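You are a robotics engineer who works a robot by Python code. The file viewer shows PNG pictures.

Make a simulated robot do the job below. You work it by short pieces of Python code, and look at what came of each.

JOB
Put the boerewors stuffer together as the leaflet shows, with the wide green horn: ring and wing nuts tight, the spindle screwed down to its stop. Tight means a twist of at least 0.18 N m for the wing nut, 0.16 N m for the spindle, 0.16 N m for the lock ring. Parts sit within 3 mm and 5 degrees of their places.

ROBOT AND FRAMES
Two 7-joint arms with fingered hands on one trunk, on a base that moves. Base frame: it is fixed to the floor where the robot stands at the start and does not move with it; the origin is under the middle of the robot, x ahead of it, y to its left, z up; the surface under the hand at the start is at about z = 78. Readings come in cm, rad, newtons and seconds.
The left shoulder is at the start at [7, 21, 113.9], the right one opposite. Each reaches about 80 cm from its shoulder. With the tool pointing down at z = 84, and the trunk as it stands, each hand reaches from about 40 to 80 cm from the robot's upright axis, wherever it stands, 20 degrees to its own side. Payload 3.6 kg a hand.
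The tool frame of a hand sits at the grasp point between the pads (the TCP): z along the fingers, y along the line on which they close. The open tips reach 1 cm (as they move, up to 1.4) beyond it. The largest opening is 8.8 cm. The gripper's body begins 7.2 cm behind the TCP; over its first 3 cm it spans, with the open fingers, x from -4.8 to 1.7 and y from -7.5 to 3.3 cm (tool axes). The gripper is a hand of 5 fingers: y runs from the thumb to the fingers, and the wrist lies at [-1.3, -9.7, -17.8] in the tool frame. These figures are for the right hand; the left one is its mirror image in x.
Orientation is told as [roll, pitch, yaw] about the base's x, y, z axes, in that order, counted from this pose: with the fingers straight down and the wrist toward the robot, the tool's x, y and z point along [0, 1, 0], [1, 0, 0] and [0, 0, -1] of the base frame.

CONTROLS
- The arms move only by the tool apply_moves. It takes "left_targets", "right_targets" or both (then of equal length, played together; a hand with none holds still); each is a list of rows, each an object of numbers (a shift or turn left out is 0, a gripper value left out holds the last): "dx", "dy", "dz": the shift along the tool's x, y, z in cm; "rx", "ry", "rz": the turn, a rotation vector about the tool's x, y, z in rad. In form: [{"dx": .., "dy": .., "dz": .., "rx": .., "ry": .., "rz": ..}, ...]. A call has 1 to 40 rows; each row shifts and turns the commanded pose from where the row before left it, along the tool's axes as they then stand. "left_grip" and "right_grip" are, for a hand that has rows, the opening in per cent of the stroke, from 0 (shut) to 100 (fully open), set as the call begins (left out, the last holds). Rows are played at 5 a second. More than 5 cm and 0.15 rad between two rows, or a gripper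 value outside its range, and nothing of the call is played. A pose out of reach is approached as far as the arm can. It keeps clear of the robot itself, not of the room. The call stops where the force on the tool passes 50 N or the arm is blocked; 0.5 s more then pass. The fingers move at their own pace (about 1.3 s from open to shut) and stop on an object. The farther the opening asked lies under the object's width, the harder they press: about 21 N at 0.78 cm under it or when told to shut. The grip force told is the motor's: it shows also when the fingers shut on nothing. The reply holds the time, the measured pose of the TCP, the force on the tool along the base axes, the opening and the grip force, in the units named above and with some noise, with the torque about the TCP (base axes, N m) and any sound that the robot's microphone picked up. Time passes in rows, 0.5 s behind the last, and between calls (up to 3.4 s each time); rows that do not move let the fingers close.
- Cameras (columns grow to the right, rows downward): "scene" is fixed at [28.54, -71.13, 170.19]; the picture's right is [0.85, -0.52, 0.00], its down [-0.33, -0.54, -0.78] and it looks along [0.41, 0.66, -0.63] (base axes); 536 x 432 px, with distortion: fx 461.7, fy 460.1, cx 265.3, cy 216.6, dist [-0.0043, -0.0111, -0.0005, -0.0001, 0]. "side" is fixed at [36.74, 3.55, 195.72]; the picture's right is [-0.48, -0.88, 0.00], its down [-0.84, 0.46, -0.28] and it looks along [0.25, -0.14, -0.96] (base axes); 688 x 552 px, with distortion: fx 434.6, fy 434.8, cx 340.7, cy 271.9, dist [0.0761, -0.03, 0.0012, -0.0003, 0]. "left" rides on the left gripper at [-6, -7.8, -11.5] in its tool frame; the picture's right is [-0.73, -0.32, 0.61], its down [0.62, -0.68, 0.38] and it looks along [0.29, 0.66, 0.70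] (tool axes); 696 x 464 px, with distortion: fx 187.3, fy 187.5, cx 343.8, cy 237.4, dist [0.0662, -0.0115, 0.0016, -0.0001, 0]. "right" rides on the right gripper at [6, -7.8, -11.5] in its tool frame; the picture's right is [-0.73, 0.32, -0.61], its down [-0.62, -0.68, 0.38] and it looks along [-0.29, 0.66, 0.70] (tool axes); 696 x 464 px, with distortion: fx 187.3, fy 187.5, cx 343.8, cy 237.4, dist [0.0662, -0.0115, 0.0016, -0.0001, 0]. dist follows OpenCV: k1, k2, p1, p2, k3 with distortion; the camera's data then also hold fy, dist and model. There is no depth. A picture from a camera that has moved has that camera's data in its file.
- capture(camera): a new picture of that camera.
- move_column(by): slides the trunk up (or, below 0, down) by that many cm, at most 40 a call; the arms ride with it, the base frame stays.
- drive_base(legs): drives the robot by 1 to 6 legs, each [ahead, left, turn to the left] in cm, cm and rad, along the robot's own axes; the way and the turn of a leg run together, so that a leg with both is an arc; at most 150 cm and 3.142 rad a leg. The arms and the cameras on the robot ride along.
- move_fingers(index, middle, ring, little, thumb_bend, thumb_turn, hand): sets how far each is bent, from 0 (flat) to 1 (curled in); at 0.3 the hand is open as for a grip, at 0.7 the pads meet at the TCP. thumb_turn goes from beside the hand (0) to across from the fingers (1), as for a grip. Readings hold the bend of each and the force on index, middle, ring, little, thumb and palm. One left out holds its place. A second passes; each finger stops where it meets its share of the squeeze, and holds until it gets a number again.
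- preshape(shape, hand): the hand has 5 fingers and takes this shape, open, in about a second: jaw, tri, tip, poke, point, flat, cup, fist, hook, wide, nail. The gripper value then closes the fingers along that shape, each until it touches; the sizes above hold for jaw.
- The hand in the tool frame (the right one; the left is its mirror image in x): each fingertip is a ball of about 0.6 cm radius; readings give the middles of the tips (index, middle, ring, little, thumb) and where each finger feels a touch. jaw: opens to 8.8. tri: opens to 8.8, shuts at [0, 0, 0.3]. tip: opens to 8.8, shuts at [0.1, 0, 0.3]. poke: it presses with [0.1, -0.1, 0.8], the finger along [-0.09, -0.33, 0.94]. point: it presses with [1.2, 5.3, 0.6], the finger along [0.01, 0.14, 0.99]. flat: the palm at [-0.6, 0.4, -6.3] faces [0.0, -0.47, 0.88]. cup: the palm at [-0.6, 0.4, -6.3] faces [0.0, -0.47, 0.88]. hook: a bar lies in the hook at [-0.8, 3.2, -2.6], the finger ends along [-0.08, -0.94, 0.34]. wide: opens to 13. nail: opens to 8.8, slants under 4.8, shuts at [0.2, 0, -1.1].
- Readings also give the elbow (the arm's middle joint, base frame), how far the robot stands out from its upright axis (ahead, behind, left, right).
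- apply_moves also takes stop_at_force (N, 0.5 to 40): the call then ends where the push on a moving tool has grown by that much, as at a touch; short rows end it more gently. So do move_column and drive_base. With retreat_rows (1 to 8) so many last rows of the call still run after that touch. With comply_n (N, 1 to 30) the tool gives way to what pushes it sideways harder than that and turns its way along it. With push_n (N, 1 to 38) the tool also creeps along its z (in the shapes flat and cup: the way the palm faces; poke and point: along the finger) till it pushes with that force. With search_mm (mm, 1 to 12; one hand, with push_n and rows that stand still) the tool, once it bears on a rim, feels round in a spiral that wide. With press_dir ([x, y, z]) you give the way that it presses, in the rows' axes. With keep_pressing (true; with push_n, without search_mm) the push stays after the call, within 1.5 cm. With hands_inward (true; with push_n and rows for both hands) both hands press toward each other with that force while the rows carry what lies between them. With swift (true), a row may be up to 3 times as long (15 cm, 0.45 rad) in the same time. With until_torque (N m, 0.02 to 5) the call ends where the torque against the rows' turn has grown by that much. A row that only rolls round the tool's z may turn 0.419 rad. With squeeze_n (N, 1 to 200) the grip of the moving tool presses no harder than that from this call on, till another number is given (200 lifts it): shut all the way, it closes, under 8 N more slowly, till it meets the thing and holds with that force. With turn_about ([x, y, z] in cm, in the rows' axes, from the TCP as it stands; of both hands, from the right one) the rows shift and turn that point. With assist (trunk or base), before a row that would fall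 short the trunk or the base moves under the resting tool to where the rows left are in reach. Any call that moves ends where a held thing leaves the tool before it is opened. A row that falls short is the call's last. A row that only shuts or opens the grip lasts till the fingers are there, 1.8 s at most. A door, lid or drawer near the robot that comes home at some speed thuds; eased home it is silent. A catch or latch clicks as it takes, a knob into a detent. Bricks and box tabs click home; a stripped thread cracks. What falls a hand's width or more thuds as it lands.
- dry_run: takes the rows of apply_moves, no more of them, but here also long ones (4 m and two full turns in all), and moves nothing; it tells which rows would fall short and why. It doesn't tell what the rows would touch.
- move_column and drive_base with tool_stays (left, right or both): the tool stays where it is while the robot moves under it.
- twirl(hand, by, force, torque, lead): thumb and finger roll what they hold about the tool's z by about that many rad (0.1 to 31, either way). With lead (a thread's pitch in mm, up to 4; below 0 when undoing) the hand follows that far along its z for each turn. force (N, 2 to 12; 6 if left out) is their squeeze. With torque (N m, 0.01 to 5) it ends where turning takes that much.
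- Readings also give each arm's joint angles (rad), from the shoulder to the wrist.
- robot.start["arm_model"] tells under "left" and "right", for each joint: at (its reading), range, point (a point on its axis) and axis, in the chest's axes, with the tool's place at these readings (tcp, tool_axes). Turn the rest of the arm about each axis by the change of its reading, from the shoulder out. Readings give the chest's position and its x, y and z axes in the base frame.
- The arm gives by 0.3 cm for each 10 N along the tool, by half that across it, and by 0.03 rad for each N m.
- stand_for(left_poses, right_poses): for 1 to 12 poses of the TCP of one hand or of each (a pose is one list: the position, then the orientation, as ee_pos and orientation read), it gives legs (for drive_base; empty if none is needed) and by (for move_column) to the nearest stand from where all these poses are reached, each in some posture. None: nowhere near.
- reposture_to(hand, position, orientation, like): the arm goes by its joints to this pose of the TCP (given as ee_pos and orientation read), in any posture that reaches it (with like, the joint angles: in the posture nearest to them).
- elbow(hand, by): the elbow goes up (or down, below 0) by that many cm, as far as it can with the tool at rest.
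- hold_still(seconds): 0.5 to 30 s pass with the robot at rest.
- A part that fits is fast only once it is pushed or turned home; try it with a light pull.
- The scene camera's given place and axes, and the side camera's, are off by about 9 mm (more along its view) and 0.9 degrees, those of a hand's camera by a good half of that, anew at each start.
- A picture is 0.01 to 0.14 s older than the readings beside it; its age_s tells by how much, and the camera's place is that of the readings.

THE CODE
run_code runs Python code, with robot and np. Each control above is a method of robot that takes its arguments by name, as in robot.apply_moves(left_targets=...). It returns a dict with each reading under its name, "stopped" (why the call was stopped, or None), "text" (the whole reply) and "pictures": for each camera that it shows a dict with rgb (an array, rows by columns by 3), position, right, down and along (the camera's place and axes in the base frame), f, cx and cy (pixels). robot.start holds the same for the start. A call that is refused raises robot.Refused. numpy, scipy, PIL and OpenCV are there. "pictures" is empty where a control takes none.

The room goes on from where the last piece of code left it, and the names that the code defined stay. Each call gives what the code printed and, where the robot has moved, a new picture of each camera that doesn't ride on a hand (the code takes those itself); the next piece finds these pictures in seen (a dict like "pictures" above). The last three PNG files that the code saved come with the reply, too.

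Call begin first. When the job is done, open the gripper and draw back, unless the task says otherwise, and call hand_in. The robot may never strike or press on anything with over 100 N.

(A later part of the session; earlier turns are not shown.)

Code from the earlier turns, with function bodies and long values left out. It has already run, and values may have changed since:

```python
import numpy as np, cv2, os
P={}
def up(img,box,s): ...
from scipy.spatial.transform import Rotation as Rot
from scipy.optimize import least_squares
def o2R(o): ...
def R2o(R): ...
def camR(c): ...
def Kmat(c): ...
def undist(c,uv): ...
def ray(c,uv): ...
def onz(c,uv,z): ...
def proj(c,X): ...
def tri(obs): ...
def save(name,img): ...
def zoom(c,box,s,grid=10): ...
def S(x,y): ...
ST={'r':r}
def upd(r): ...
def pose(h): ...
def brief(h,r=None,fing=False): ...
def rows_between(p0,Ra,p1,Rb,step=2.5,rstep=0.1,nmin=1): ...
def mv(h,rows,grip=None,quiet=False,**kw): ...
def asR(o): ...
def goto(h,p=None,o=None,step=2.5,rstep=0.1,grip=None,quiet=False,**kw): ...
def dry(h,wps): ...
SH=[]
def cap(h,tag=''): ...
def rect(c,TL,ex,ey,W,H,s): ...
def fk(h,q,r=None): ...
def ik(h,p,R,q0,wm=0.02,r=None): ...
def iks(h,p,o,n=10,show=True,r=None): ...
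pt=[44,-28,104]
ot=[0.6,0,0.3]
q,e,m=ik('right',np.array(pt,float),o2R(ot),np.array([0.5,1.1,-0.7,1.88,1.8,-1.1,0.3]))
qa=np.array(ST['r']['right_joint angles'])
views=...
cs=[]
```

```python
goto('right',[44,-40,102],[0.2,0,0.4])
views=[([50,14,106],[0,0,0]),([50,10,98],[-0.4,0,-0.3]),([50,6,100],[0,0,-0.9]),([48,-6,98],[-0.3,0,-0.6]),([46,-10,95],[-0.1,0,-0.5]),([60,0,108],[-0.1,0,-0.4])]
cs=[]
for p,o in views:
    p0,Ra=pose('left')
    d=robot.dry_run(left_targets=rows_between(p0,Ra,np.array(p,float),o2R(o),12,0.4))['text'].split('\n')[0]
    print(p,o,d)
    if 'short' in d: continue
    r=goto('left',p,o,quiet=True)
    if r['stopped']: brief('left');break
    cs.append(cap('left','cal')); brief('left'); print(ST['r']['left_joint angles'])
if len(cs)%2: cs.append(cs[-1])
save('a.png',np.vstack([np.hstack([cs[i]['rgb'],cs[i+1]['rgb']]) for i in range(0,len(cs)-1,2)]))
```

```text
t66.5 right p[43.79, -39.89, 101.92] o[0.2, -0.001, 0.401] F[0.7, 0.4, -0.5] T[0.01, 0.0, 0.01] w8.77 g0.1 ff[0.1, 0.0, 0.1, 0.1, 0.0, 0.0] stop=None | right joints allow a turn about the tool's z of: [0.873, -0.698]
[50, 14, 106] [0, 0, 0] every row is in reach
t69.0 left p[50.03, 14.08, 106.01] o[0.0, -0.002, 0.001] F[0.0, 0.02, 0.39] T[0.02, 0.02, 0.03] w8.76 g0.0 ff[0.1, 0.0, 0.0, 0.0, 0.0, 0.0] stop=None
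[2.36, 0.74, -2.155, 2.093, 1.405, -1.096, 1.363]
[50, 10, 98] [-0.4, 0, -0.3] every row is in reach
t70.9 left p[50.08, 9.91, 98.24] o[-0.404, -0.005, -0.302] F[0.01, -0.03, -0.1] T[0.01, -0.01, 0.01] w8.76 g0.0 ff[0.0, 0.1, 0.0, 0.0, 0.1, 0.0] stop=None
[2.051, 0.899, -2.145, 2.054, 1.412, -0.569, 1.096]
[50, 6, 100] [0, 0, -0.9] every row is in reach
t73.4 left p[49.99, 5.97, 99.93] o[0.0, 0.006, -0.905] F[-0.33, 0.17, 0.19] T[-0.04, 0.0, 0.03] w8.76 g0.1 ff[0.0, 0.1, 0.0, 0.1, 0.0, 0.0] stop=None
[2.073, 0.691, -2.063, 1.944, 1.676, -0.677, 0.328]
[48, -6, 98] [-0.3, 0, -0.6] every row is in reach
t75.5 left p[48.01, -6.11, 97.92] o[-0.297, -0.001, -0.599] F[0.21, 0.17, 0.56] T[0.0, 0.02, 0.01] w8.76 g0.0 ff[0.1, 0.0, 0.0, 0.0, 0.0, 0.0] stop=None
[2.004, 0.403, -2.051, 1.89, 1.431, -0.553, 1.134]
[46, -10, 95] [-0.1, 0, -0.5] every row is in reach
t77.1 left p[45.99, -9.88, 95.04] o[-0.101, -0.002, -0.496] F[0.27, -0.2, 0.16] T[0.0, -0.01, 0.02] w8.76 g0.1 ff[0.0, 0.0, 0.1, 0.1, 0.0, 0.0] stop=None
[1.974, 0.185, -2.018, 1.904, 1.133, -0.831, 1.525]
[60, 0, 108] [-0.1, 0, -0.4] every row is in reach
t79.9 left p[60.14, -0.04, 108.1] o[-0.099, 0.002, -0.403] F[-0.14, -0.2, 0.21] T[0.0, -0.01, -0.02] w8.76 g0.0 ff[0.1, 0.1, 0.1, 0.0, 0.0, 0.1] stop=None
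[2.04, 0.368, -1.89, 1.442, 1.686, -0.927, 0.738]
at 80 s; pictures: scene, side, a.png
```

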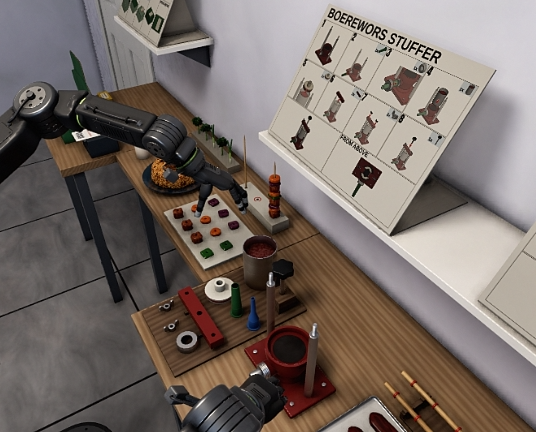

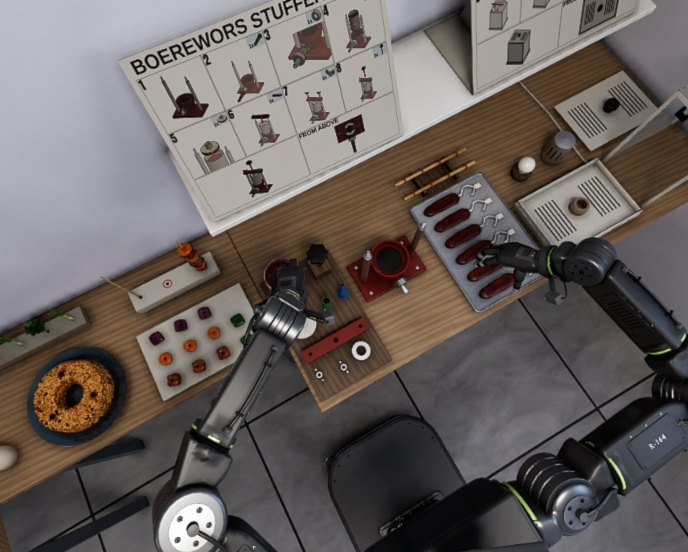

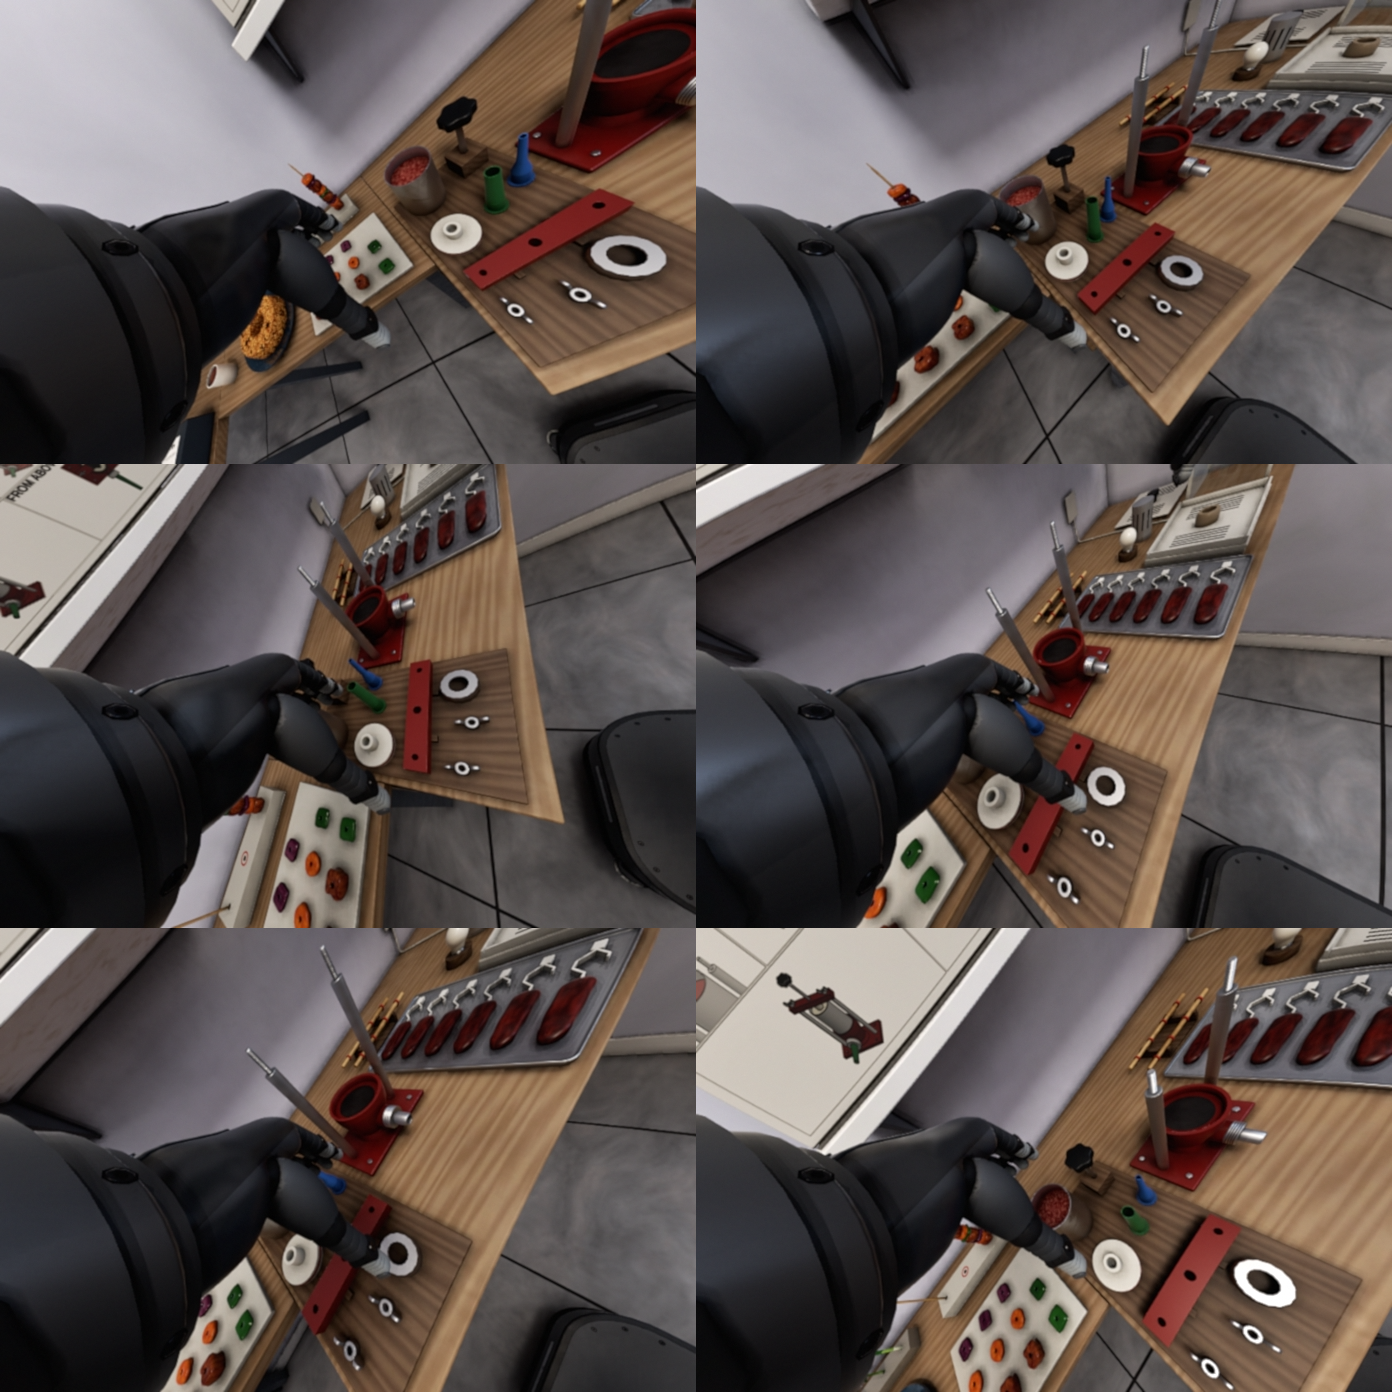

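```python
for c in SH: c['p_raw']=np.array(c['position'],float); c['R_raw']=camR(c)
# nominal mounts
MT={}
for h in ['left','right']:
    cc=[c for c in SH if c['name']==h]
    t=np.array([c['tR'].T@(c['p_raw']-c['tp']) for c in cc]); Rs=Rot.from_matrix([c['tR'].T@c['R_raw'] for c in cc])
    MT[h]=(t.mean(0),Rs.mean().as_matrix()); print(h,t.mean(0),t.std(0),np.abs((Rs*Rs.mean().inv()).as_rotvec()).max())
def T(i,x,y): return (SH[i],(x,y))
print([(c['id'],c['name'],c['tag']) for c in SH])
# rough landmark seeds
LM={}
LM['h1']=tri([T(10,205,240),T(11,784-696,315),T(12,120,712-464),T(18,482,272)])[0]
LM['h2']=tri([T(10,203,289),T(11,838-696,354),T(12,139,749-464),T(18,535,242)])[0]
LM['h3']=tri([T(10,199,350),T(11,884-696,388),T(12,160,790-464),T(18,598,205)])[0]
LM['nA']=tri([T(10,152,240),T(11,714-696,357),T(12,68,730-464),T(18,515,310)])[0]
LM['nB']=tri([T(10,129,289),T(11,749-696,409),T(12,68,771-464),T(18,580,294)])[0]
LM['s1']=tri([T(10,250,395),T(11,960-696,368),T(12,233,803-464),T(14,130,1184-928),T(18,596,153)])[0]
LM['s2']=tri([T(12,270,884-464),T(14,224,1231-928),T(13,917-696,790-464),T(16,327,1630-1392)])[0]
LM['s3']=tri([T(10,297,364),T(11,983-696,330),T(14,172,1151-928),T(16,272,1532-1392)])[0]
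for k,v in LM.items(): print(k,v)
def patch(c,X,W=3.0,s=30):
    return rect(c,[X[0]+W/2,X[1]+W/2,X[2]],[0,-1,0],[-1,0,0],W,W,s)
save('a.png',np.vstack([np.hstack([patch(c,X,3,20) for c in SH[1:]]) for k,X in LM.items()]))
```

```text
left [ -5.99   -7.824 -11.475] [0.018 0.038 0.069] 0.0034695523129233256
right [  5.901  -7.812 -11.452] [0.086 0.077 0.093] 0.0036824339464120535
[(0, 'right', 'leaf'), (1, 'right', 'v1'), (2, 'right', 'v2'), (3, 'right', 'v3'), (4, 'right', 'cal'), (5, 'right', 'cal'), (6, 'right', 'cal'), (7, 'right', 'cal'), (8, 'right', 'cal'), (9, 'right', 'cal'), (10, 'right', 'cal'), (11, 'right', 'cal'), (12, 'right', 'cal'), (13, 'right', 'cal'), (14, 'right', 'cal'), (15, 'right', 'cal'), (16, 'right', 'cal'), (17, 'right', 'cal'), (18, 'left', 'cal'), (19, 'left', 'cal'), (20, 'left', 'cal'), (21, 'left', 'cal'), (22, 'left', 'cal'), (23, 'left', 'cal')]
h1 [51.089  4.836 82.824]
h2 [51.153 -2.462 82.954]
h3 [51.273 -9.721 82.825]
nA [45.693  5.249 80.938]
nB [44.455 -1.114 81.095]
s1 [ 57.891 -17.132  80.247]
s2 [ 58.008 -31.911  79.274]
s3 [ 65.369 -16.592  79.305]
at 80 s; pictures: a.png
```

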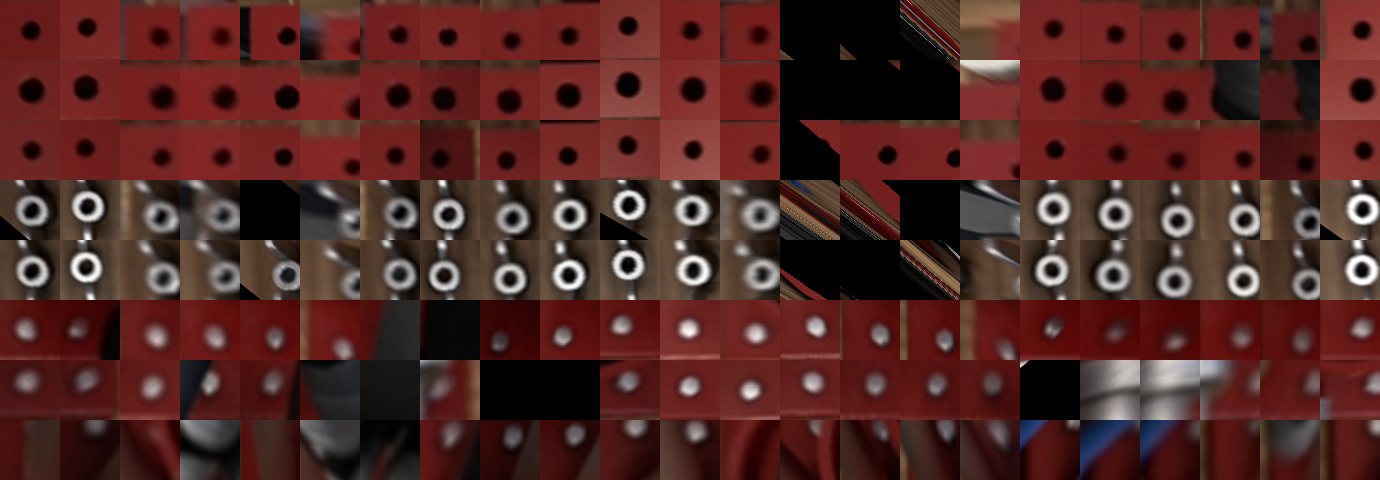

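```python
CAL={'left':np.zeros(6),'right':np.zeros(6),'scene':np.zeros(6),'side':np.zeros(6)}
def applycal(c,v=None):
    if 'p_raw' not in c: c['p_raw']=np.array(c['position'],float); c['R_raw']=camR(c)
    v=CAL[c['name']] if v is None else v
    U,_,Vt=np.linalg.svd(c['R_raw']);Rw=U@Vt
    R=Rw@Rot.from_rotvec(v[3:6]).as_matrix()
    c['position']=c['p_raw']+Rw@v[:3]; c['right'],c['down'],c['along']=R.T
    return c
def disc(r,s,W):
    n=int(W*s)|1;ys,xs=np.mgrid[:n,:n]-(n//2);return np.clip((r*s-np.hypot(xs,ys))/3+.5,0,1).astype(np.float32)
def detect(c,k,X,W=3.6,s=30):
    q=(X-c['position'])@camR(c)
    if q[2]<3 or np.hypot(q[0],q[1])/q[2]>2.0: return None
    uv=proj(c,X)[0]
    if not(8<uv[0]<c['rgb'].shape[1]-8 and 8<uv[1]<c['rgb'].shape[0]-8): return None
    pa=patch(c,X,W,s).astype(np.float32)
    if k[0]=='h': im=pa[...,0];r=0.6 if k=='h2' else 0.43;tp=1-disc(r,s,2*r+0.7)
    elif k[0]=='n': im=pa[...,2];tp=disc(0.8,s,1.9)-disc(0.4,s,1.9)
    else: im=pa[...,2];tp=disc(0.42,s,1.6)
    m=cv2.matchTemplate(im,tp,cv2.TM_CCOEFF_NORMED);_,sc_,_,(x,y)=cv2.minMaxLoc(m)
    if sc_<0.8 or x in(0,m.shape[1]-1) or y in(0,m.shape[0]-1): return None
    fx=0.5*(m[y,x-1]-m[y,x+1])/(m[y,x-1]-2*m[y,x]+m[y,x+1]);fy=0.5*(m[y-1,x]-m[y+1,x])/(m[y-1,x]-2*m[y,x]+m[y+1,x])
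    px=(x+fx+tp.shape[1]//2)/s;py=(y+fy+tp.shape[0]//2)/s
    return proj(c,[X[0]+W/2-py,X[1]+W/2-px,X[2]])[0]
LM['s3']=np.array([66.0,-16.9,80]);LM['s2'][2]=80;LM['s4']=np.array([66.3,-31.7,80])
for n in ['scene','side']:
    P[n]['name']=n;P[n]['id']=n
FIX=[P['scene'],P['side']]
def BA(cams,it=3):
    keys=list(LM);names=['left','right','scene','side']
    for _ in range(it):
        for c in cams: applycal(c)
        obs=[(c,k,uv) for c in cams for k in keys for uv in [detect(c,k,LM[k])] if uv is not None]
        def f(x):
            out=[]
            for c in cams: applycal(c,x[6*names.index(c['name']):][:6])
            for c,k,uv in obs: out+=list(proj(c,x[24+3*keys.index(k):][:3])[0]-uv)
            pr=np.tile([.5,.5,.5,.01,.01,.01],4)*np.repeat([1,1,2,2],6)
            return np.r_[out,0.3*x[:24]/pr,0.02*(x[24:]-x0[24:])]
        x0=np.r_[np.concatenate([CAL[n] for n in names]),np.concatenate([LM[k] for k in keys])]
        s=least_squares(f,x0,loss='soft_l1',f_scale=0.4,x_scale=np.r_[np.tile([1,1,1,.03,.03,.03],4),np.ones(3*len(keys))])
        for i,n in enumerate(names): CAL[n]=s.x[6*i:6*i+6]
        for i,k in enumerate(keys): LM[k]=s.x[24+3*i:][:3]
        res=f(s.x)[:2*len(obs)].reshape(-1,2);print(len(obs),'rms',np.sqrt((res**2).mean()),'med',np.median(np.abs(res)))
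    return obs,res
obs,res=BA(SH[1:]+FIX)
print(CAL);print(LM)
for c in SH[1:]+FIX:
    ii=[i for i,o in enumerate(obs) if o[0] is c]
    if ii: print(c['id'],len(ii),res[ii].mean(0),res[ii].std(0))
save('a.png',np.vstack([np.hstack([patch(c,X,3,18) for c in SH[1:]+FIX]) for k,X in LM.items()]))
```

```text
142 rms 0.40618990980764047 med 0.22970383133707628
159 rms 0.42268408979357747 med 0.2619049258049557
159 rms 0.4227786671947028 med 0.26162361074894136
{'left': array([-0.396,  0.384,  0.1  , -0.001,  0.009,  0.003]), 'right': array([-0.105,  0.279, -0.58 , -0.003,  0.013, -0.002]), 'scene': array([-0.,  0.,  0.,  0., -0.,  0.]), 'side': array([ 0.105, -0.375, -0.186, -0.002, -0.   ,  0.003])}
{'h1': array([50.995,  4.849, 81.838]), 'h2': array([51.053, -2.652, 81.857]), 'h3': array([ 51.116, -10.164,  81.832]), 'nA': array([45.463,  5.264, 79.797]), 'nB': array([44.115, -1.238, 79.832]), 's1': array([ 57.89 , -17.584,  79.306]), 's2': array([ 58.012, -32.55 ,  79.39 ]), 's3': array([ 66.315, -17.497,  79.338]), 's4': array([ 66.424, -32.418,  79.346])}
1 7 [0.459 0.195] [0.062 0.244]
2 8 [-0.062  0.899] [0.162 0.2  ]
3 7 [-0.478 -0.696] [0.115 0.15 ]
4 7 [-0.049  0.181] [0.19  0.097]
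5 6 [-0.223  0.407] [0.106 0.104]
6 5 [0.15  0.379] [0.131 0.149]
7 5 [-0.305 -0.137] [0.108 0.072]
8 7 [ 0.794 -0.292] [0.297 0.163]
9 7 [-0.369 -0.154] [0.135 0.115]
10 7 [ 0.373 -0.085] [0.198 0.201]
11 8 [-0.432 -0.114] [0.314 0.232]
12 9 [ 0.265 -0.088] [0.174 0.175]
13 8 [-0.381  0.205] [0.132 0.144]
14 4 [0.441 0.681] [0.426 0.45 ]
15 4 [ 0.708 -0.167] [0.435 0.119]
16 5 [-0.307 -0.361] [0.422 0.218]
17 6 [ 0.214 -0.098] [0.12  0.149]
18 7 [0.787 0.   ] [0.39  0.163]
19 6 [-0.496  0.338] [0.224 0.14 ]
20 7 [-0.061  0.072] [0.266 0.109]
21 6 [-0.162  0.289] [0.149 0.105]
22 6 [ 0.053 -0.521] [0.162 0.221]
23 8 [-0.111 -0.135] [0.295 0.381]
side 9 [-0.003  0.009] [0.133 0.151]
at 80 s; pictures: a.png
```

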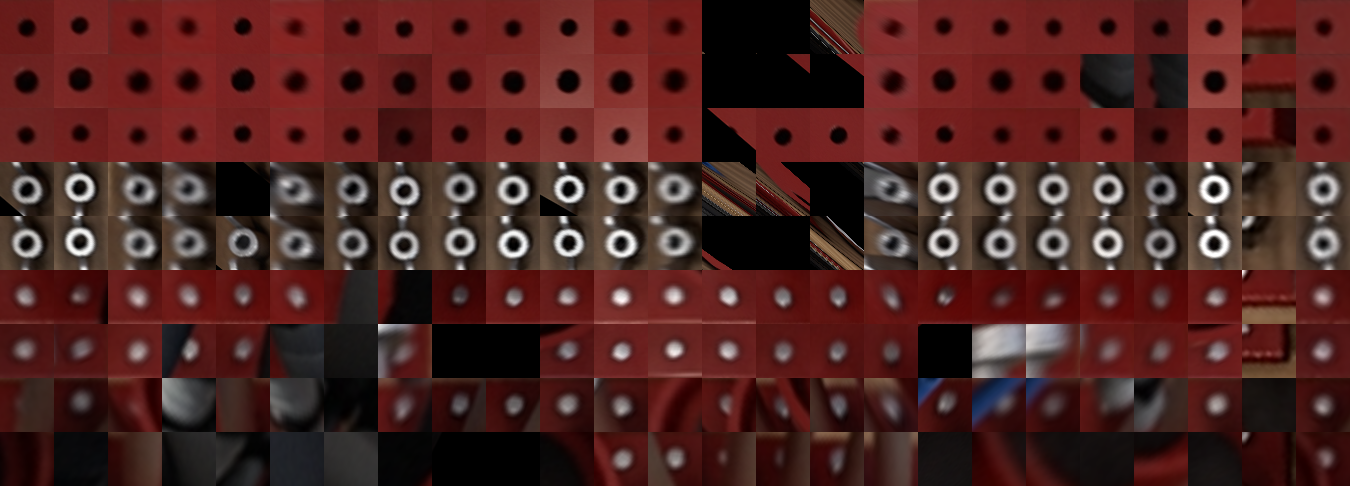

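```python
def Sc(x,y): return (130+(x+.5)/5-.5,230+(y+.5)/5-.5)
man={'h1':Sc(283,316),'h2':Sc(346,414),'h3':Sc(416,524),'nA':Sc(184,380),'nB':Sc(207,481),'s1':Sc(625,607),'s2':Sc(809,868),'s4':Sc(969,770)}
def f(v):
    applycal(P['scene'],v);return np.r_[np.concatenate([proj(P['scene'],LM[k])[0]-uv for k,uv in man.items()]),0.3*v/np.array([1,1,1,.02,.02,.02])]
s=least_squares(f,np.zeros(6));CAL['scene']=s.x;print(s.x,s.fun)
obs,res=BA(SH[1:]+FIX,2)
CALa={k:v.copy() for k,v in CAL.items()};LMa={k:v.copy() for k,v in LM.items()}
for c in SH:
    print(c['id'],c['p_raw']-(c['tp']+c['tR']@MT[c['name']][0]),Rot.from_matrix(c['R_raw']@(c['tR']@MT[c['name']][1]).T).as_rotvec())
S2=[]
for c in SH[1:]:
    d=dict(c);d['p_raw']=c['tp']+c['tR']@MT[c['name']][0];d['R_raw']=c['tR']@MT[c['name']][1];S2.append(d)
obs,res=BA(S2+FIX,2);print(CAL,LM)
for c in S2+FIX:
    ii=[i for i,o in enumerate(obs) if o[0] is c]
    if ii: print(c['id'],len(ii),res[ii].mean(0),res[ii].std(0))
```

```text
[ 0.567  0.381 -1.086 -0.011 -0.009  0.003] [-0.016 -0.253  0.139  0.094  0.141  0.029 -0.258  0.031  0.003  0.029  0.079  0.159 -0.119 -0.053  0.036 -0.035  0.17   0.114 -0.326 -0.159 -0.135  0.046]
167 rms 0.413113922179623 med 0.24004854391867525
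167 rms 0.41340288666473146 med 0.24071474307523033
0 [-0.036  0.086  0.218] [0.001 0.001 0.   ]
1 [ 0.025  0.053 -0.122] [0.001 0.    0.001]
2 [0.155 0.033 0.098] [ 0.001  0.001 -0.001]
3 [-0.082 -0.168 -0.037] [-0.002 -0.     0.   ]
4 [ 0.011 -0.001 -0.03 ] [-0.    -0.002  0.   ]
5 [ 0.013 -0.06   0.066] [-0.001  0.002  0.004]
6 [-0.078 -0.012  0.074] [ 0.004  0.001 -0.001]
7 [ 0.049 -0.158 -0.142] [-0.002  0.     0.   ]
8 [-0.135  0.105 -0.006] [-0.    -0.001 -0.002]
9 [ 0.049 -0.036  0.036] [ 0.001  0.001 -0.001]
10 [-0.023 -0.109  0.008] [ 0.001  0.001 -0.001]
11 [ 0.008 -0.035 -0.13 ] [-0.002  0.    -0.001]
12 [-0.077 -0.035  0.074] [-0.001  0.001 -0.001]
13 [ 0.004  0.039 -0.218] [-0.001 -0.001  0.001]
14 [ 0.083 -0.032  0.   ] [ 0.003 -0.001  0.   ]
15 [ 0.029  0.052 -0.   ] [-0.001 -0.001  0.002]
16 [ 0.075  0.019 -0.048] [ 0.     0.001 -0.001]
17 [-0.143  0.124  0.018] [-0.    -0.002  0.   ]
18 [0.001 0.018 0.081] [ 0.001 -0.003 -0.001]
19 [-0.012  0.016  0.044] [ 0.003  0.001 -0.001]
20 [ 0.001 -0.059 -0.131] [-0.001 -0.     0.003]
21 [-0.011  0.019  0.033] [-0.     0.    -0.001]
22 [ 0.048 -0.011  0.006] [0.    0.001 0.001]
23 [-0.052  0.031 -0.036] [-0.002  0.001 -0.002]
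167 rms 0.47085215179297096 med 0.24109534875292127
167 rms 0.4708608051250544 med 0.2413834390517735
{'left': array([-0.602,  0.038,  0.037, -0.01 ,  0.011,  0.   ]), 'right': array([ 0.072,  0.167, -0.76 , -0.002,  0.011, -0.004]), 'scene': array([ 0.663,  0.305, -1.576, -0.008, -0.01 , -0.   ]), 'side': array([ 0.031, -0.333, -0.418, -0.002, -0.   , -0.001])} {'h1': array([50.978,  4.869, 82.096]), 'h2': array([51.063, -2.629, 82.095]), 'h3': array([ 51.137, -10.123,  82.07 ]), 'nA': array([45.421,  5.258, 80.145]), 'nB': array([44.102, -1.24 , 80.131]), 's1': array([ 57.94 , -17.541,  79.466]), 's2': array([ 58.145, -32.569,  79.488]), 's3': array([ 66.43 , -17.442,  79.433]), 's4': array([ 66.559, -32.397,  79.494])}
1 7 [-0.209 -0.209] [0.135 0.183]
2 8 [ 0.164 -0.266] [0.364 0.154]
3 7 [0.082 0.379] [0.118 0.083]
4 7 [-0.468 -0.226] [0.238 0.099]
5 6 [-0.796  0.756] [0.511 0.2  ]
6 5 [ 0.336 -0.591] [0.225 0.265]
7 5 [0.501 0.332] [0.135 0.128]
8 7 [-0.25   0.196] [0.144 0.116]
9 7 [-0.1   -0.115] [0.224 0.112]
10 7 [0.071 0.294] [0.202 0.204]
11 8 [0.248 0.068] [0.316 0.125]
12 9 [-0.726  0.137] [0.527 0.19 ]
13 8 [0.266 0.794] [0.124 0.306]
14 4 [ 1.116 -0.574] [0.285 0.573]
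15 4 [ 0.904 -0.589] [0.52  0.236]
16 5 [ 0.113 -0.12 ] [0.376 0.26 ]
17 6 [-0.123 -1.098] [0.119 0.417]
18 7 [-0.108 -0.239] [0.104 0.121]
19 6 [-0.024  0.889] [0.252 0.19 ]
20 7 [-0.068  0.072] [0.281 0.08 ]
21 6 [-0.021  0.1  ] [0.146 0.18 ]
22 6 [-0.158 -0.634] [0.194 0.149]
23 8 [0.212 0.112] [0.089 0.282]
scene 8 [-0.     0.002] [0.059 0.096]
side 9 [-0.001  0.005] [0.125 0.156]
at 80 s; pictures: none, as the robot has not moved
```

```python
def avgpose(c):
    if c['name'] in MT and 'p_pic' not in c:
        c['p_pic']=np.array(c.get('p_raw',c['position']),float);c['R_pic']=c.get('R_raw',camR(c))
        t,Rm=MT[c['name']]
        c['p_raw']=0.5*(c['p_pic']+c['tp']+c['tR']@t);c['R_raw']=Rot.from_matrix([c['R_pic'],c['tR']@Rm]).mean().as_matrix()
        # tool pose that goes with it
        c['aR']=c['R_raw']@Rm.T;c['ap']=c['p_raw']-c['aR']@t
    return c
for c in SH: avgpose(c)
obs,res=BA(SH[1:]+FIX,2);print(CAL,LM)
def refine(c,keys=None,sp=0.06,sr=0.001):
    applycal(c)
    ob=[(k,uv) for k in (keys or LM) for uv in [detect(c,k,LM[k],W=2.6)] if uv is not None]
    if not ob: return 0
    def f(v):
        applycal(c,CAL[c['name']]+v)
        return np.r_[np.concatenate([(proj(c,LM[k])[0]-uv)/(0.3 if k[0]=='s' else 0.2) for k,uv in ob]),v[:3]/sp,v[3:]/sr]
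    s=least_squares(f,np.zeros(6),x_scale=[1,1,1,.03,.03,.03]);f(s.x);c['dv']=s.x;return len(ob)
for c in SH[1:]: refine(c)
_cap=cap
def cap(h,tag=''):
    r=upd(robot.hold_still(seconds=0.5))
    c=dict(robot.capture(camera=h)['pictures'][h]); c['name']=h; c['tag']=tag
    if h in('left','right'): c['tp'],c['tR']=pose(h); avgpose(c)
    SH.append(c); c['id']=len(SH)-1
    return applycal(c)
def vzoom(c,X,half,px=300,up_=(0,0,1)):
    # virtual pinhole looking at X from the camera's place
    X=np.array(X,float);a=X-c['position'];D=np.linalg.norm(a);a/=D
    u=np.array(up_,float)
    if abs(a@u)>0.97: u=np.array([1.,0,0])
    rt=np.cross(a,u);rt/=np.linalg.norm(rt);dn=np.cross(a,rt);f=px/2*D/half
    xs,ys=np.meshgrid((np.arange(px)-px/2+.5)/f,(np.arange(px)-px/2+.5)/f)
    d=a+xs[...,None]*rt+ys[...,None]*dn
    uv=proj(c,c['position']+d.reshape(-1,3)).reshape(px,px,2).astype(np.float32)
    img=cv2.remap(c['rgb'],uv[...,0],uv[...,1],cv2.INTER_CUBIC)
    return dict(rgb=img,position=c['position'].copy(),right=rt,down=dn,along=a,f=f,fy=f,cx=px/2-.5,cy=px/2-.5,dist=np.zeros(5),id=c['id'])
def circ(C,ax,r,n=60):
    ax=np.array(ax,float);ax/=np.linalg.norm(ax);u=np.cross(ax,[0.3,0.5,0.81]);u/=np.linalg.norm(u);v=np.cross(ax,u)
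    t=np.linspace(0,2*np.pi,n);return np.array(C)+r*(np.outer(np.cos(t),u)+np.outer(np.sin(t),v))
def draw(v,curves,col=(0,255,255),dots=True):
    img=v['rgb'].copy()
    for cu in curves:
        uv=proj(v,cu)
        if dots:
            for p in uv: 
                if abs(p).max()<5000: cv2.circle(img,(int(round(p[0])),int(round(p[1]))),0,col,-1)
        else: cv2.polylines(img,[np.round(uv*16).astype(np.int32)],False,col,1,cv2.LINE_AA,4)
    return img
def gam(img,g=0.7): return (255*(img/255.)**g).astype(np.uint8)
def sheet(cams,X,half,curves=(),px=340,cols=4,g=0.75,name='a.png',dots=True):
    ims=[];VS=[]
    for c in cams:
        v=vzoom(c,X,half,px);v['rgb']=gam(v['rgb'],g);im=draw(v,curves,dots=dots);cv2.putText(im,str(c['id']),(4,14),0,0.5,(255,255,0),1);ims.append(im);VS.append(v)
    while len(ims)%cols: ims.append(np.zeros_like(ims[0]))
    save(name,np.vstack([np.hstack(ims[i:i+cols]) for i in range(0,len(ims),cols)]));return VS
VS=sheet([SH[i] for i in [5,6,11,12,13,14,15,16,17,21,22,23]],[55.5,-25,84],4)
sheet([SH[i] for i in [4,5,6,7,10,12,13,14,15,18,19]]+[P['scene']],[60,-5,83],6,name='b.png')
sheet([SH[i] for i in [4,5,6,7,8,9,10,17,18,19,20]]+[P['scene']],[45.5,-7.5,80],4,name='c.png');
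```

```text
167 rms 0.32334215886659684 med 0.15811923365092184
167 rms 0.32380214429454574 med 0.16006915399557897
{'left': array([-0.509,  0.243,  0.059, -0.005,  0.01 ,  0.001]), 'right': array([-0.002,  0.22 , -0.673, -0.002,  0.012, -0.003]), 'scene': array([ 0.507,  0.439, -1.368, -0.008, -0.009, -0.   ]), 'side': array([ 0.064, -0.377, -0.367, -0.002, -0.   ,  0.001])} {'h1': array([50.998,  4.878, 81.958]), 'h2': array([51.069, -2.631, 81.97 ]), 'h3': array([ 51.138, -10.141,  81.942]), 'nA': array([45.454,  5.282, 79.94 ]), 'nB': array([44.118, -1.225, 79.95 ]), 's1': array([ 57.919, -17.564,  79.391]), 's2': array([ 58.081, -32.565,  79.441]), 's3': array([ 66.382, -17.47 ,  79.39 ]), 's4': array([ 66.496, -32.411,  79.432])}
at 80 s; pictures: a.png, b.png, c.png
```

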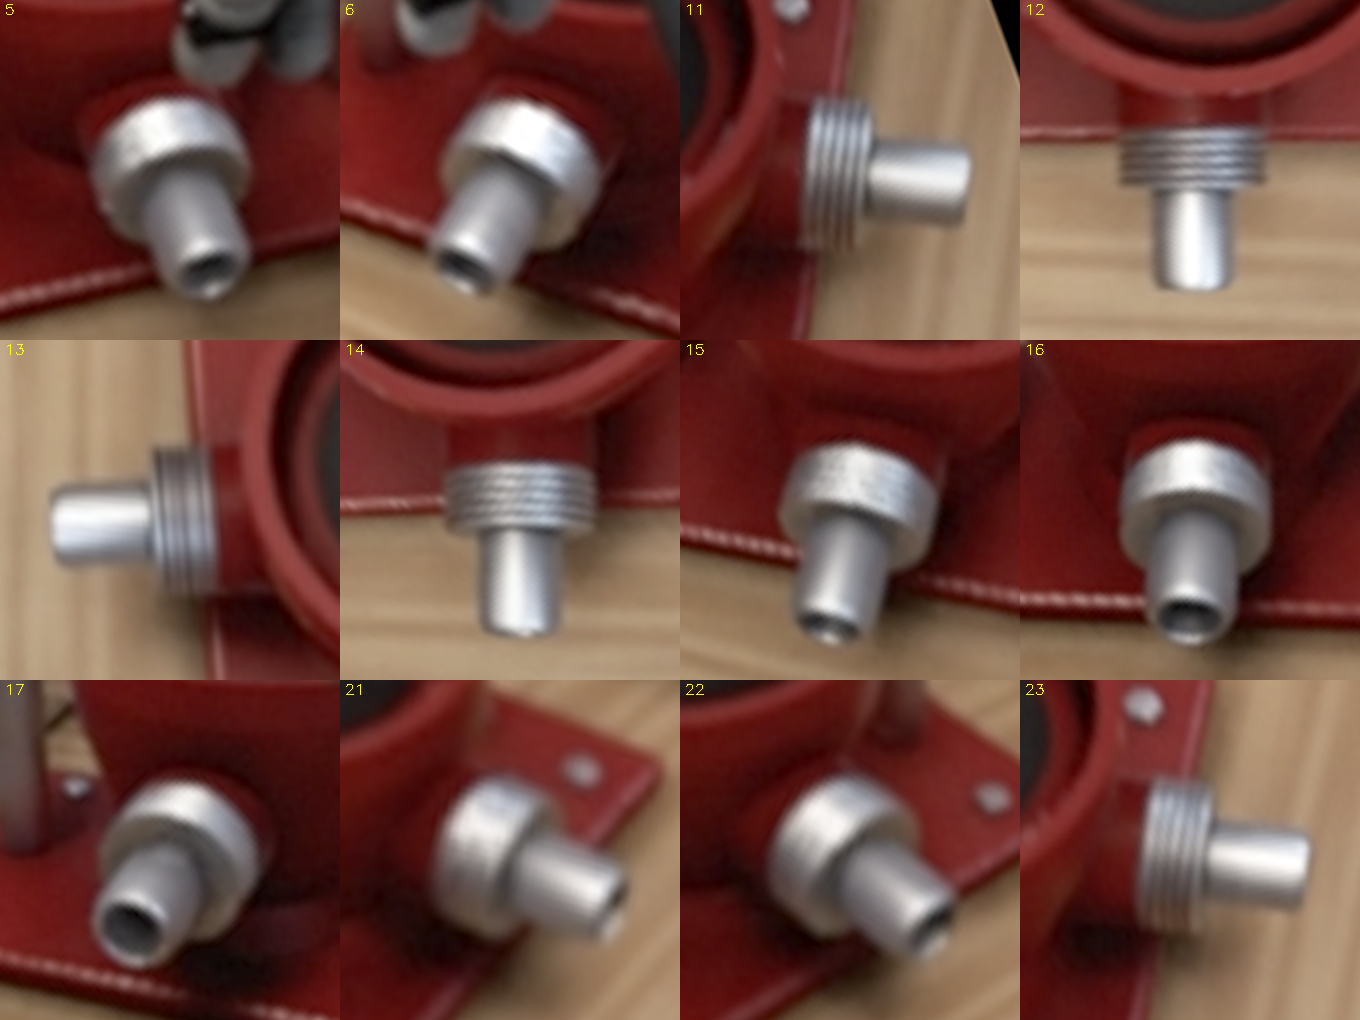

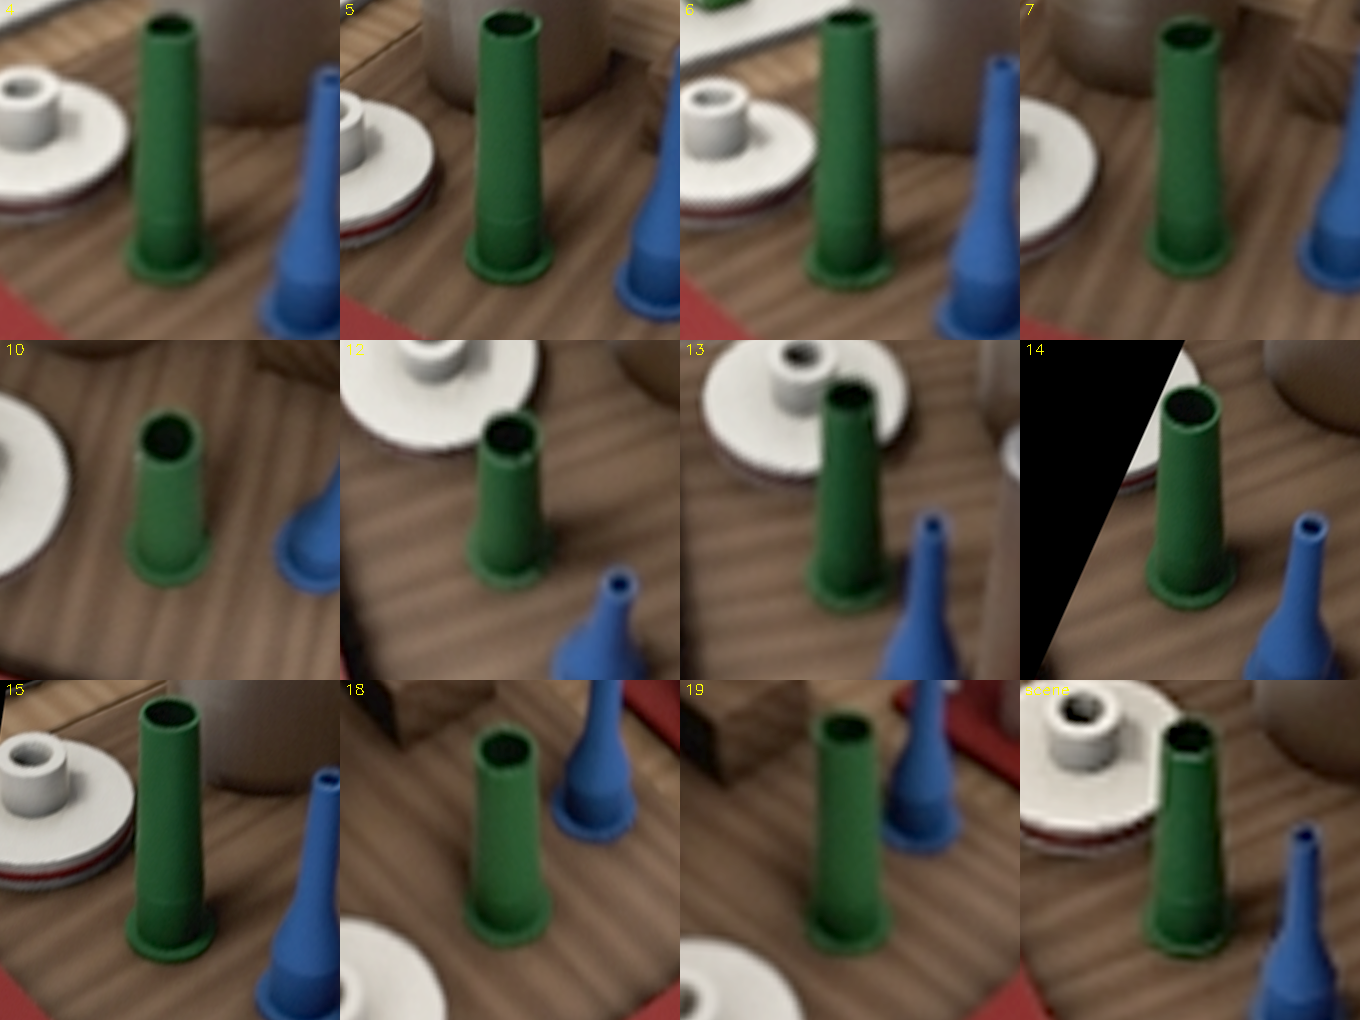

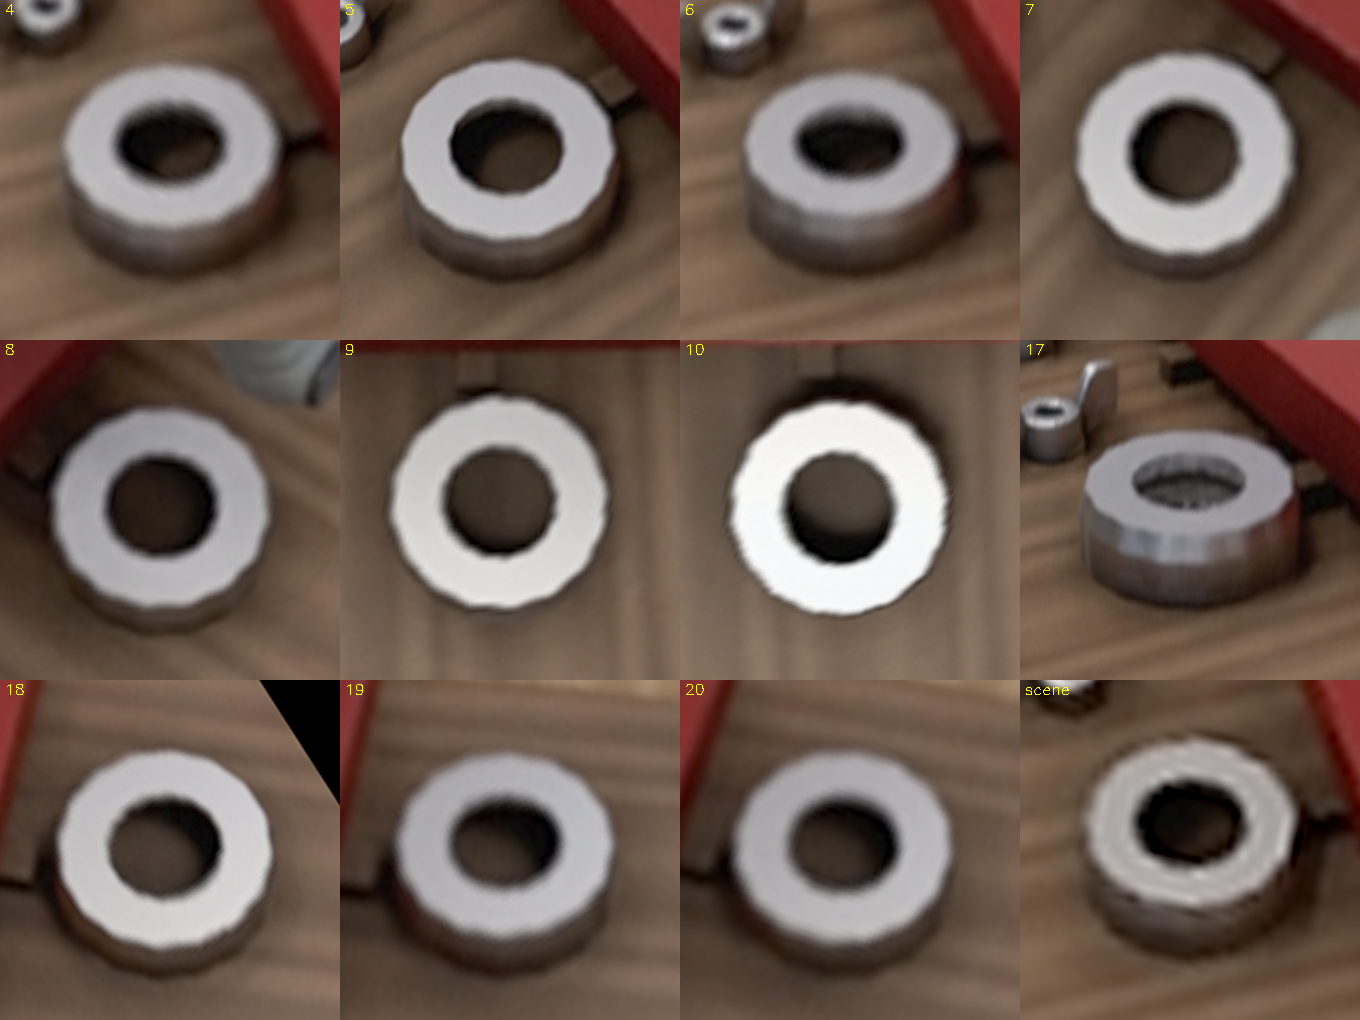

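```python
from scipy.ndimage import map_coordinates, gaussian_filter
def chan(c,ch):
    im=c['rgb'].astype(np.float32)
    if ch=='gray': return im.mean(2)
    if ch=='green': return im[...,1]-0.5*(im[...,0]+im[...,2])
    if ch=='red': return im[...,0]-im[...,1]
    return im[...,'rgb'.index(ch)]
def fitcirc(cams,C,ax,r,ch='gray',sign=0,rng=0.3,fixr=False,it=4,n=48,thr=3,verbose=True,fixax=False,mask=None):
    C=np.array(C,float);ax=np.array(ax,float)
    for k in range(it):
        E=[]
        for c in cams:
            im=chan(c,ch)
            pts=circ(C,ax,r,n+1)[:-1];rad=(pts-C)/r
            ts=np.linspace(-rng,rng,21)*(1 if k<2 else 0.6)
            for p,d in zip(pts,rad):
                if mask is not None and not mask(c,p,d): continue
                uv=proj(c,p+ts[:,None]*d)
                if uv.min()<2 or uv[:,0].max()>im.shape[1]-3 or uv[:,1].max()>im.shape[0]-3: continue
                pr=map_coordinates(im,[uv[:,1],uv[:,0]],order=1);g=np.gradient(gaussian_filter(pr,1.5,mode='nearest'))
                g=np.abs(g) if sign==0 else g*sign
                j=g.argmax()
                if j<2 or j>18 or g[j]<thr*0.3: continue
                w=np.clip(g-0.6*g[j],0,None);w[np.abs(np.arange(21)-j)>4]=0;t=(w*ts).sum()/w.sum()
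                tg=np.cross(ax,d);a,b=proj(c,[p-0.01*tg,p+0.01*tg]);nn=np.array([b[1]-a[1],a[0]-b[0]]);nn/=np.linalg.norm(nn)
                E.append((c,d,proj(c,p+t*d)[0],nn))
        G={}
        for c,d,uv,nn in E: G.setdefault(id(c),[c,[],[],[]]);G[id(c)][1].append(d);G[id(c)][2].append(uv);G[id(c)][3].append(nn)
        C0=C.copy();r0=r
        def f(x): return np.r_[np.concatenate([((proj(c,x[:3]+x[3]*np.array(d))-np.array(uv))*np.array(nn)).sum(1) for c,d,uv,nn in G.values()]),(x[3]-r0)*(1000 if fixr else 0.1),(x[:3]-C0)@ax*(1000 if fixax else 0.1)]
        s=least_squares(f,np.r_[C,r],loss='cauchy',f_scale=0.4);C=s.x[:3];r=s.x[3]
    if verbose: print('C',C,'r %.3f'%r,'n',len(E),'med %.2f'%np.median(np.abs(s.fun)))
    return C,r
def cs_(ids): return [SH[i] if isinstance(i,int) else P[i] for i in ids]
def vt(VS,pts,px=340,cols=4):
    return tri([(VS[(y//px)*cols+x//px],(x%px,y%px)) for x,y in pts])
print('spout tip',vt(VS,[(205,267),(464,268),(833,-1+628) if 0 else (830,628),(1189,617),(132,926),(612,905),(930,925)]))
rc=cs_([5,7,8,9,10,12,18,19,20,23])
RING,rr=fitcirc(rc,[45.5,-7.5,80.6],[0,0,1],2.5,'b',-1,0.5)
fitcirc(rc,RING,[0,0,1],1.3,'b',1,0.3)
hc=cs_([5,7,10,11,12,13,14,15,18,19,23])
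HT,_=fitcirc(hc,[60,-5,88.3],[0,0,1],0.8,'g',1,0.4)
fitcirc(hc,[60,-5,78.9],[0,0,1],1.55,'green',-1,0.4,mask=lambda c,p,d: d@(c['position']-p)/np.linalg.norm((c['position']-p)[:2])>-0.3)
pc=cs_([5,7,8,9,10,11,12,18,19,20,23])
PL,_=fitcirc(pc,[59.8,3,80.2],[0,0,1],3.7,'b',-1,0.6)
PH,_=fitcirc(pc,[PL[0],PL[1],82],[0,0,1],0.65,'b',1,0.4)
```

```text
spout tip (array([ 52.733, -25.151,  83.577]), [0.1, 0.02, 0.12, 0.04, 0.02, 0.04, 0.05])
C [45.575 -7.263 80.675] r 2.439 n 480 med 0.15
C [45.567 -7.263 80.679] r 1.314 n 480 med 0.14
C [60.046 -4.912 88.787] r 0.776 n 518 med 0.20
C [60.044 -4.928 78.954] r 1.694 n 239 med 0.15
C [59.517  3.267 80.341] r 4.032 n 524 med 0.11
C [59.514  3.273 82.582] r 0.813 n 528 med 0.13
at 80 s; pictures: none, as the robot has not moved
```

```python
BC=np.mean([LM[k] for k in ['s1','s2','s3','s4']],0);print('base centre',BC)
ey_=(LM['s1']+LM['s3']-LM['s2']-LM['s4']);ex_=(LM['s3']+LM['s4']-LM['s1']-LM['s2']);print('yaw',np.arctan2(-ey_[0],ey_[1]),np.arctan2(ex_[1],ex_[0]))
yawB=0.0095;AX=np.array([np.cos(yawB),np.sin(yawB),0]);AY=np.array([-np.sin(yawB),np.cos(yawB),0]);AZ=np.array([0,0,1.])
cc=cs_([11,12,13,14,15,16,21,22,23,'side','scene'])
CUP,_=fitcirc(cc,[BC[0],BC[1],85.5],[0,0,1],3.3,'r',1,0.5)
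SP=np.array([52.73,-25.13,83.56])
sheet(cs_([5,6,11,12,13,14,15,16,17,21,22,23]),[55,-25,83.7],4,[circ(SP,AX,0.95),circ(SP+2.5*AX,AX,0.95),circ(SP+2.5*AX,AX,1.7),circ(SP+3.9*AX,AX,1.7)])
VS=sheet(cs_([4,5,7,11,12,13,14,15,21,22,23,'scene']),BC+7.5*AY+[0,0,22],4,name='b.png')
VS2=sheet(cs_([4,5,7,11,12,13,14,15,21,22,23,'scene']),BC+[0,0,5],7,name='c.png')
```

```text
base centre [ 62.22  -25.003  79.414]
yaw 0.009175959308668527 0.014646149004265198
C [ 62.288 -25.035  86.498] r 3.550 n 512 med 0.17
at 80 s; pictures: a.png, b.png, c.png
```

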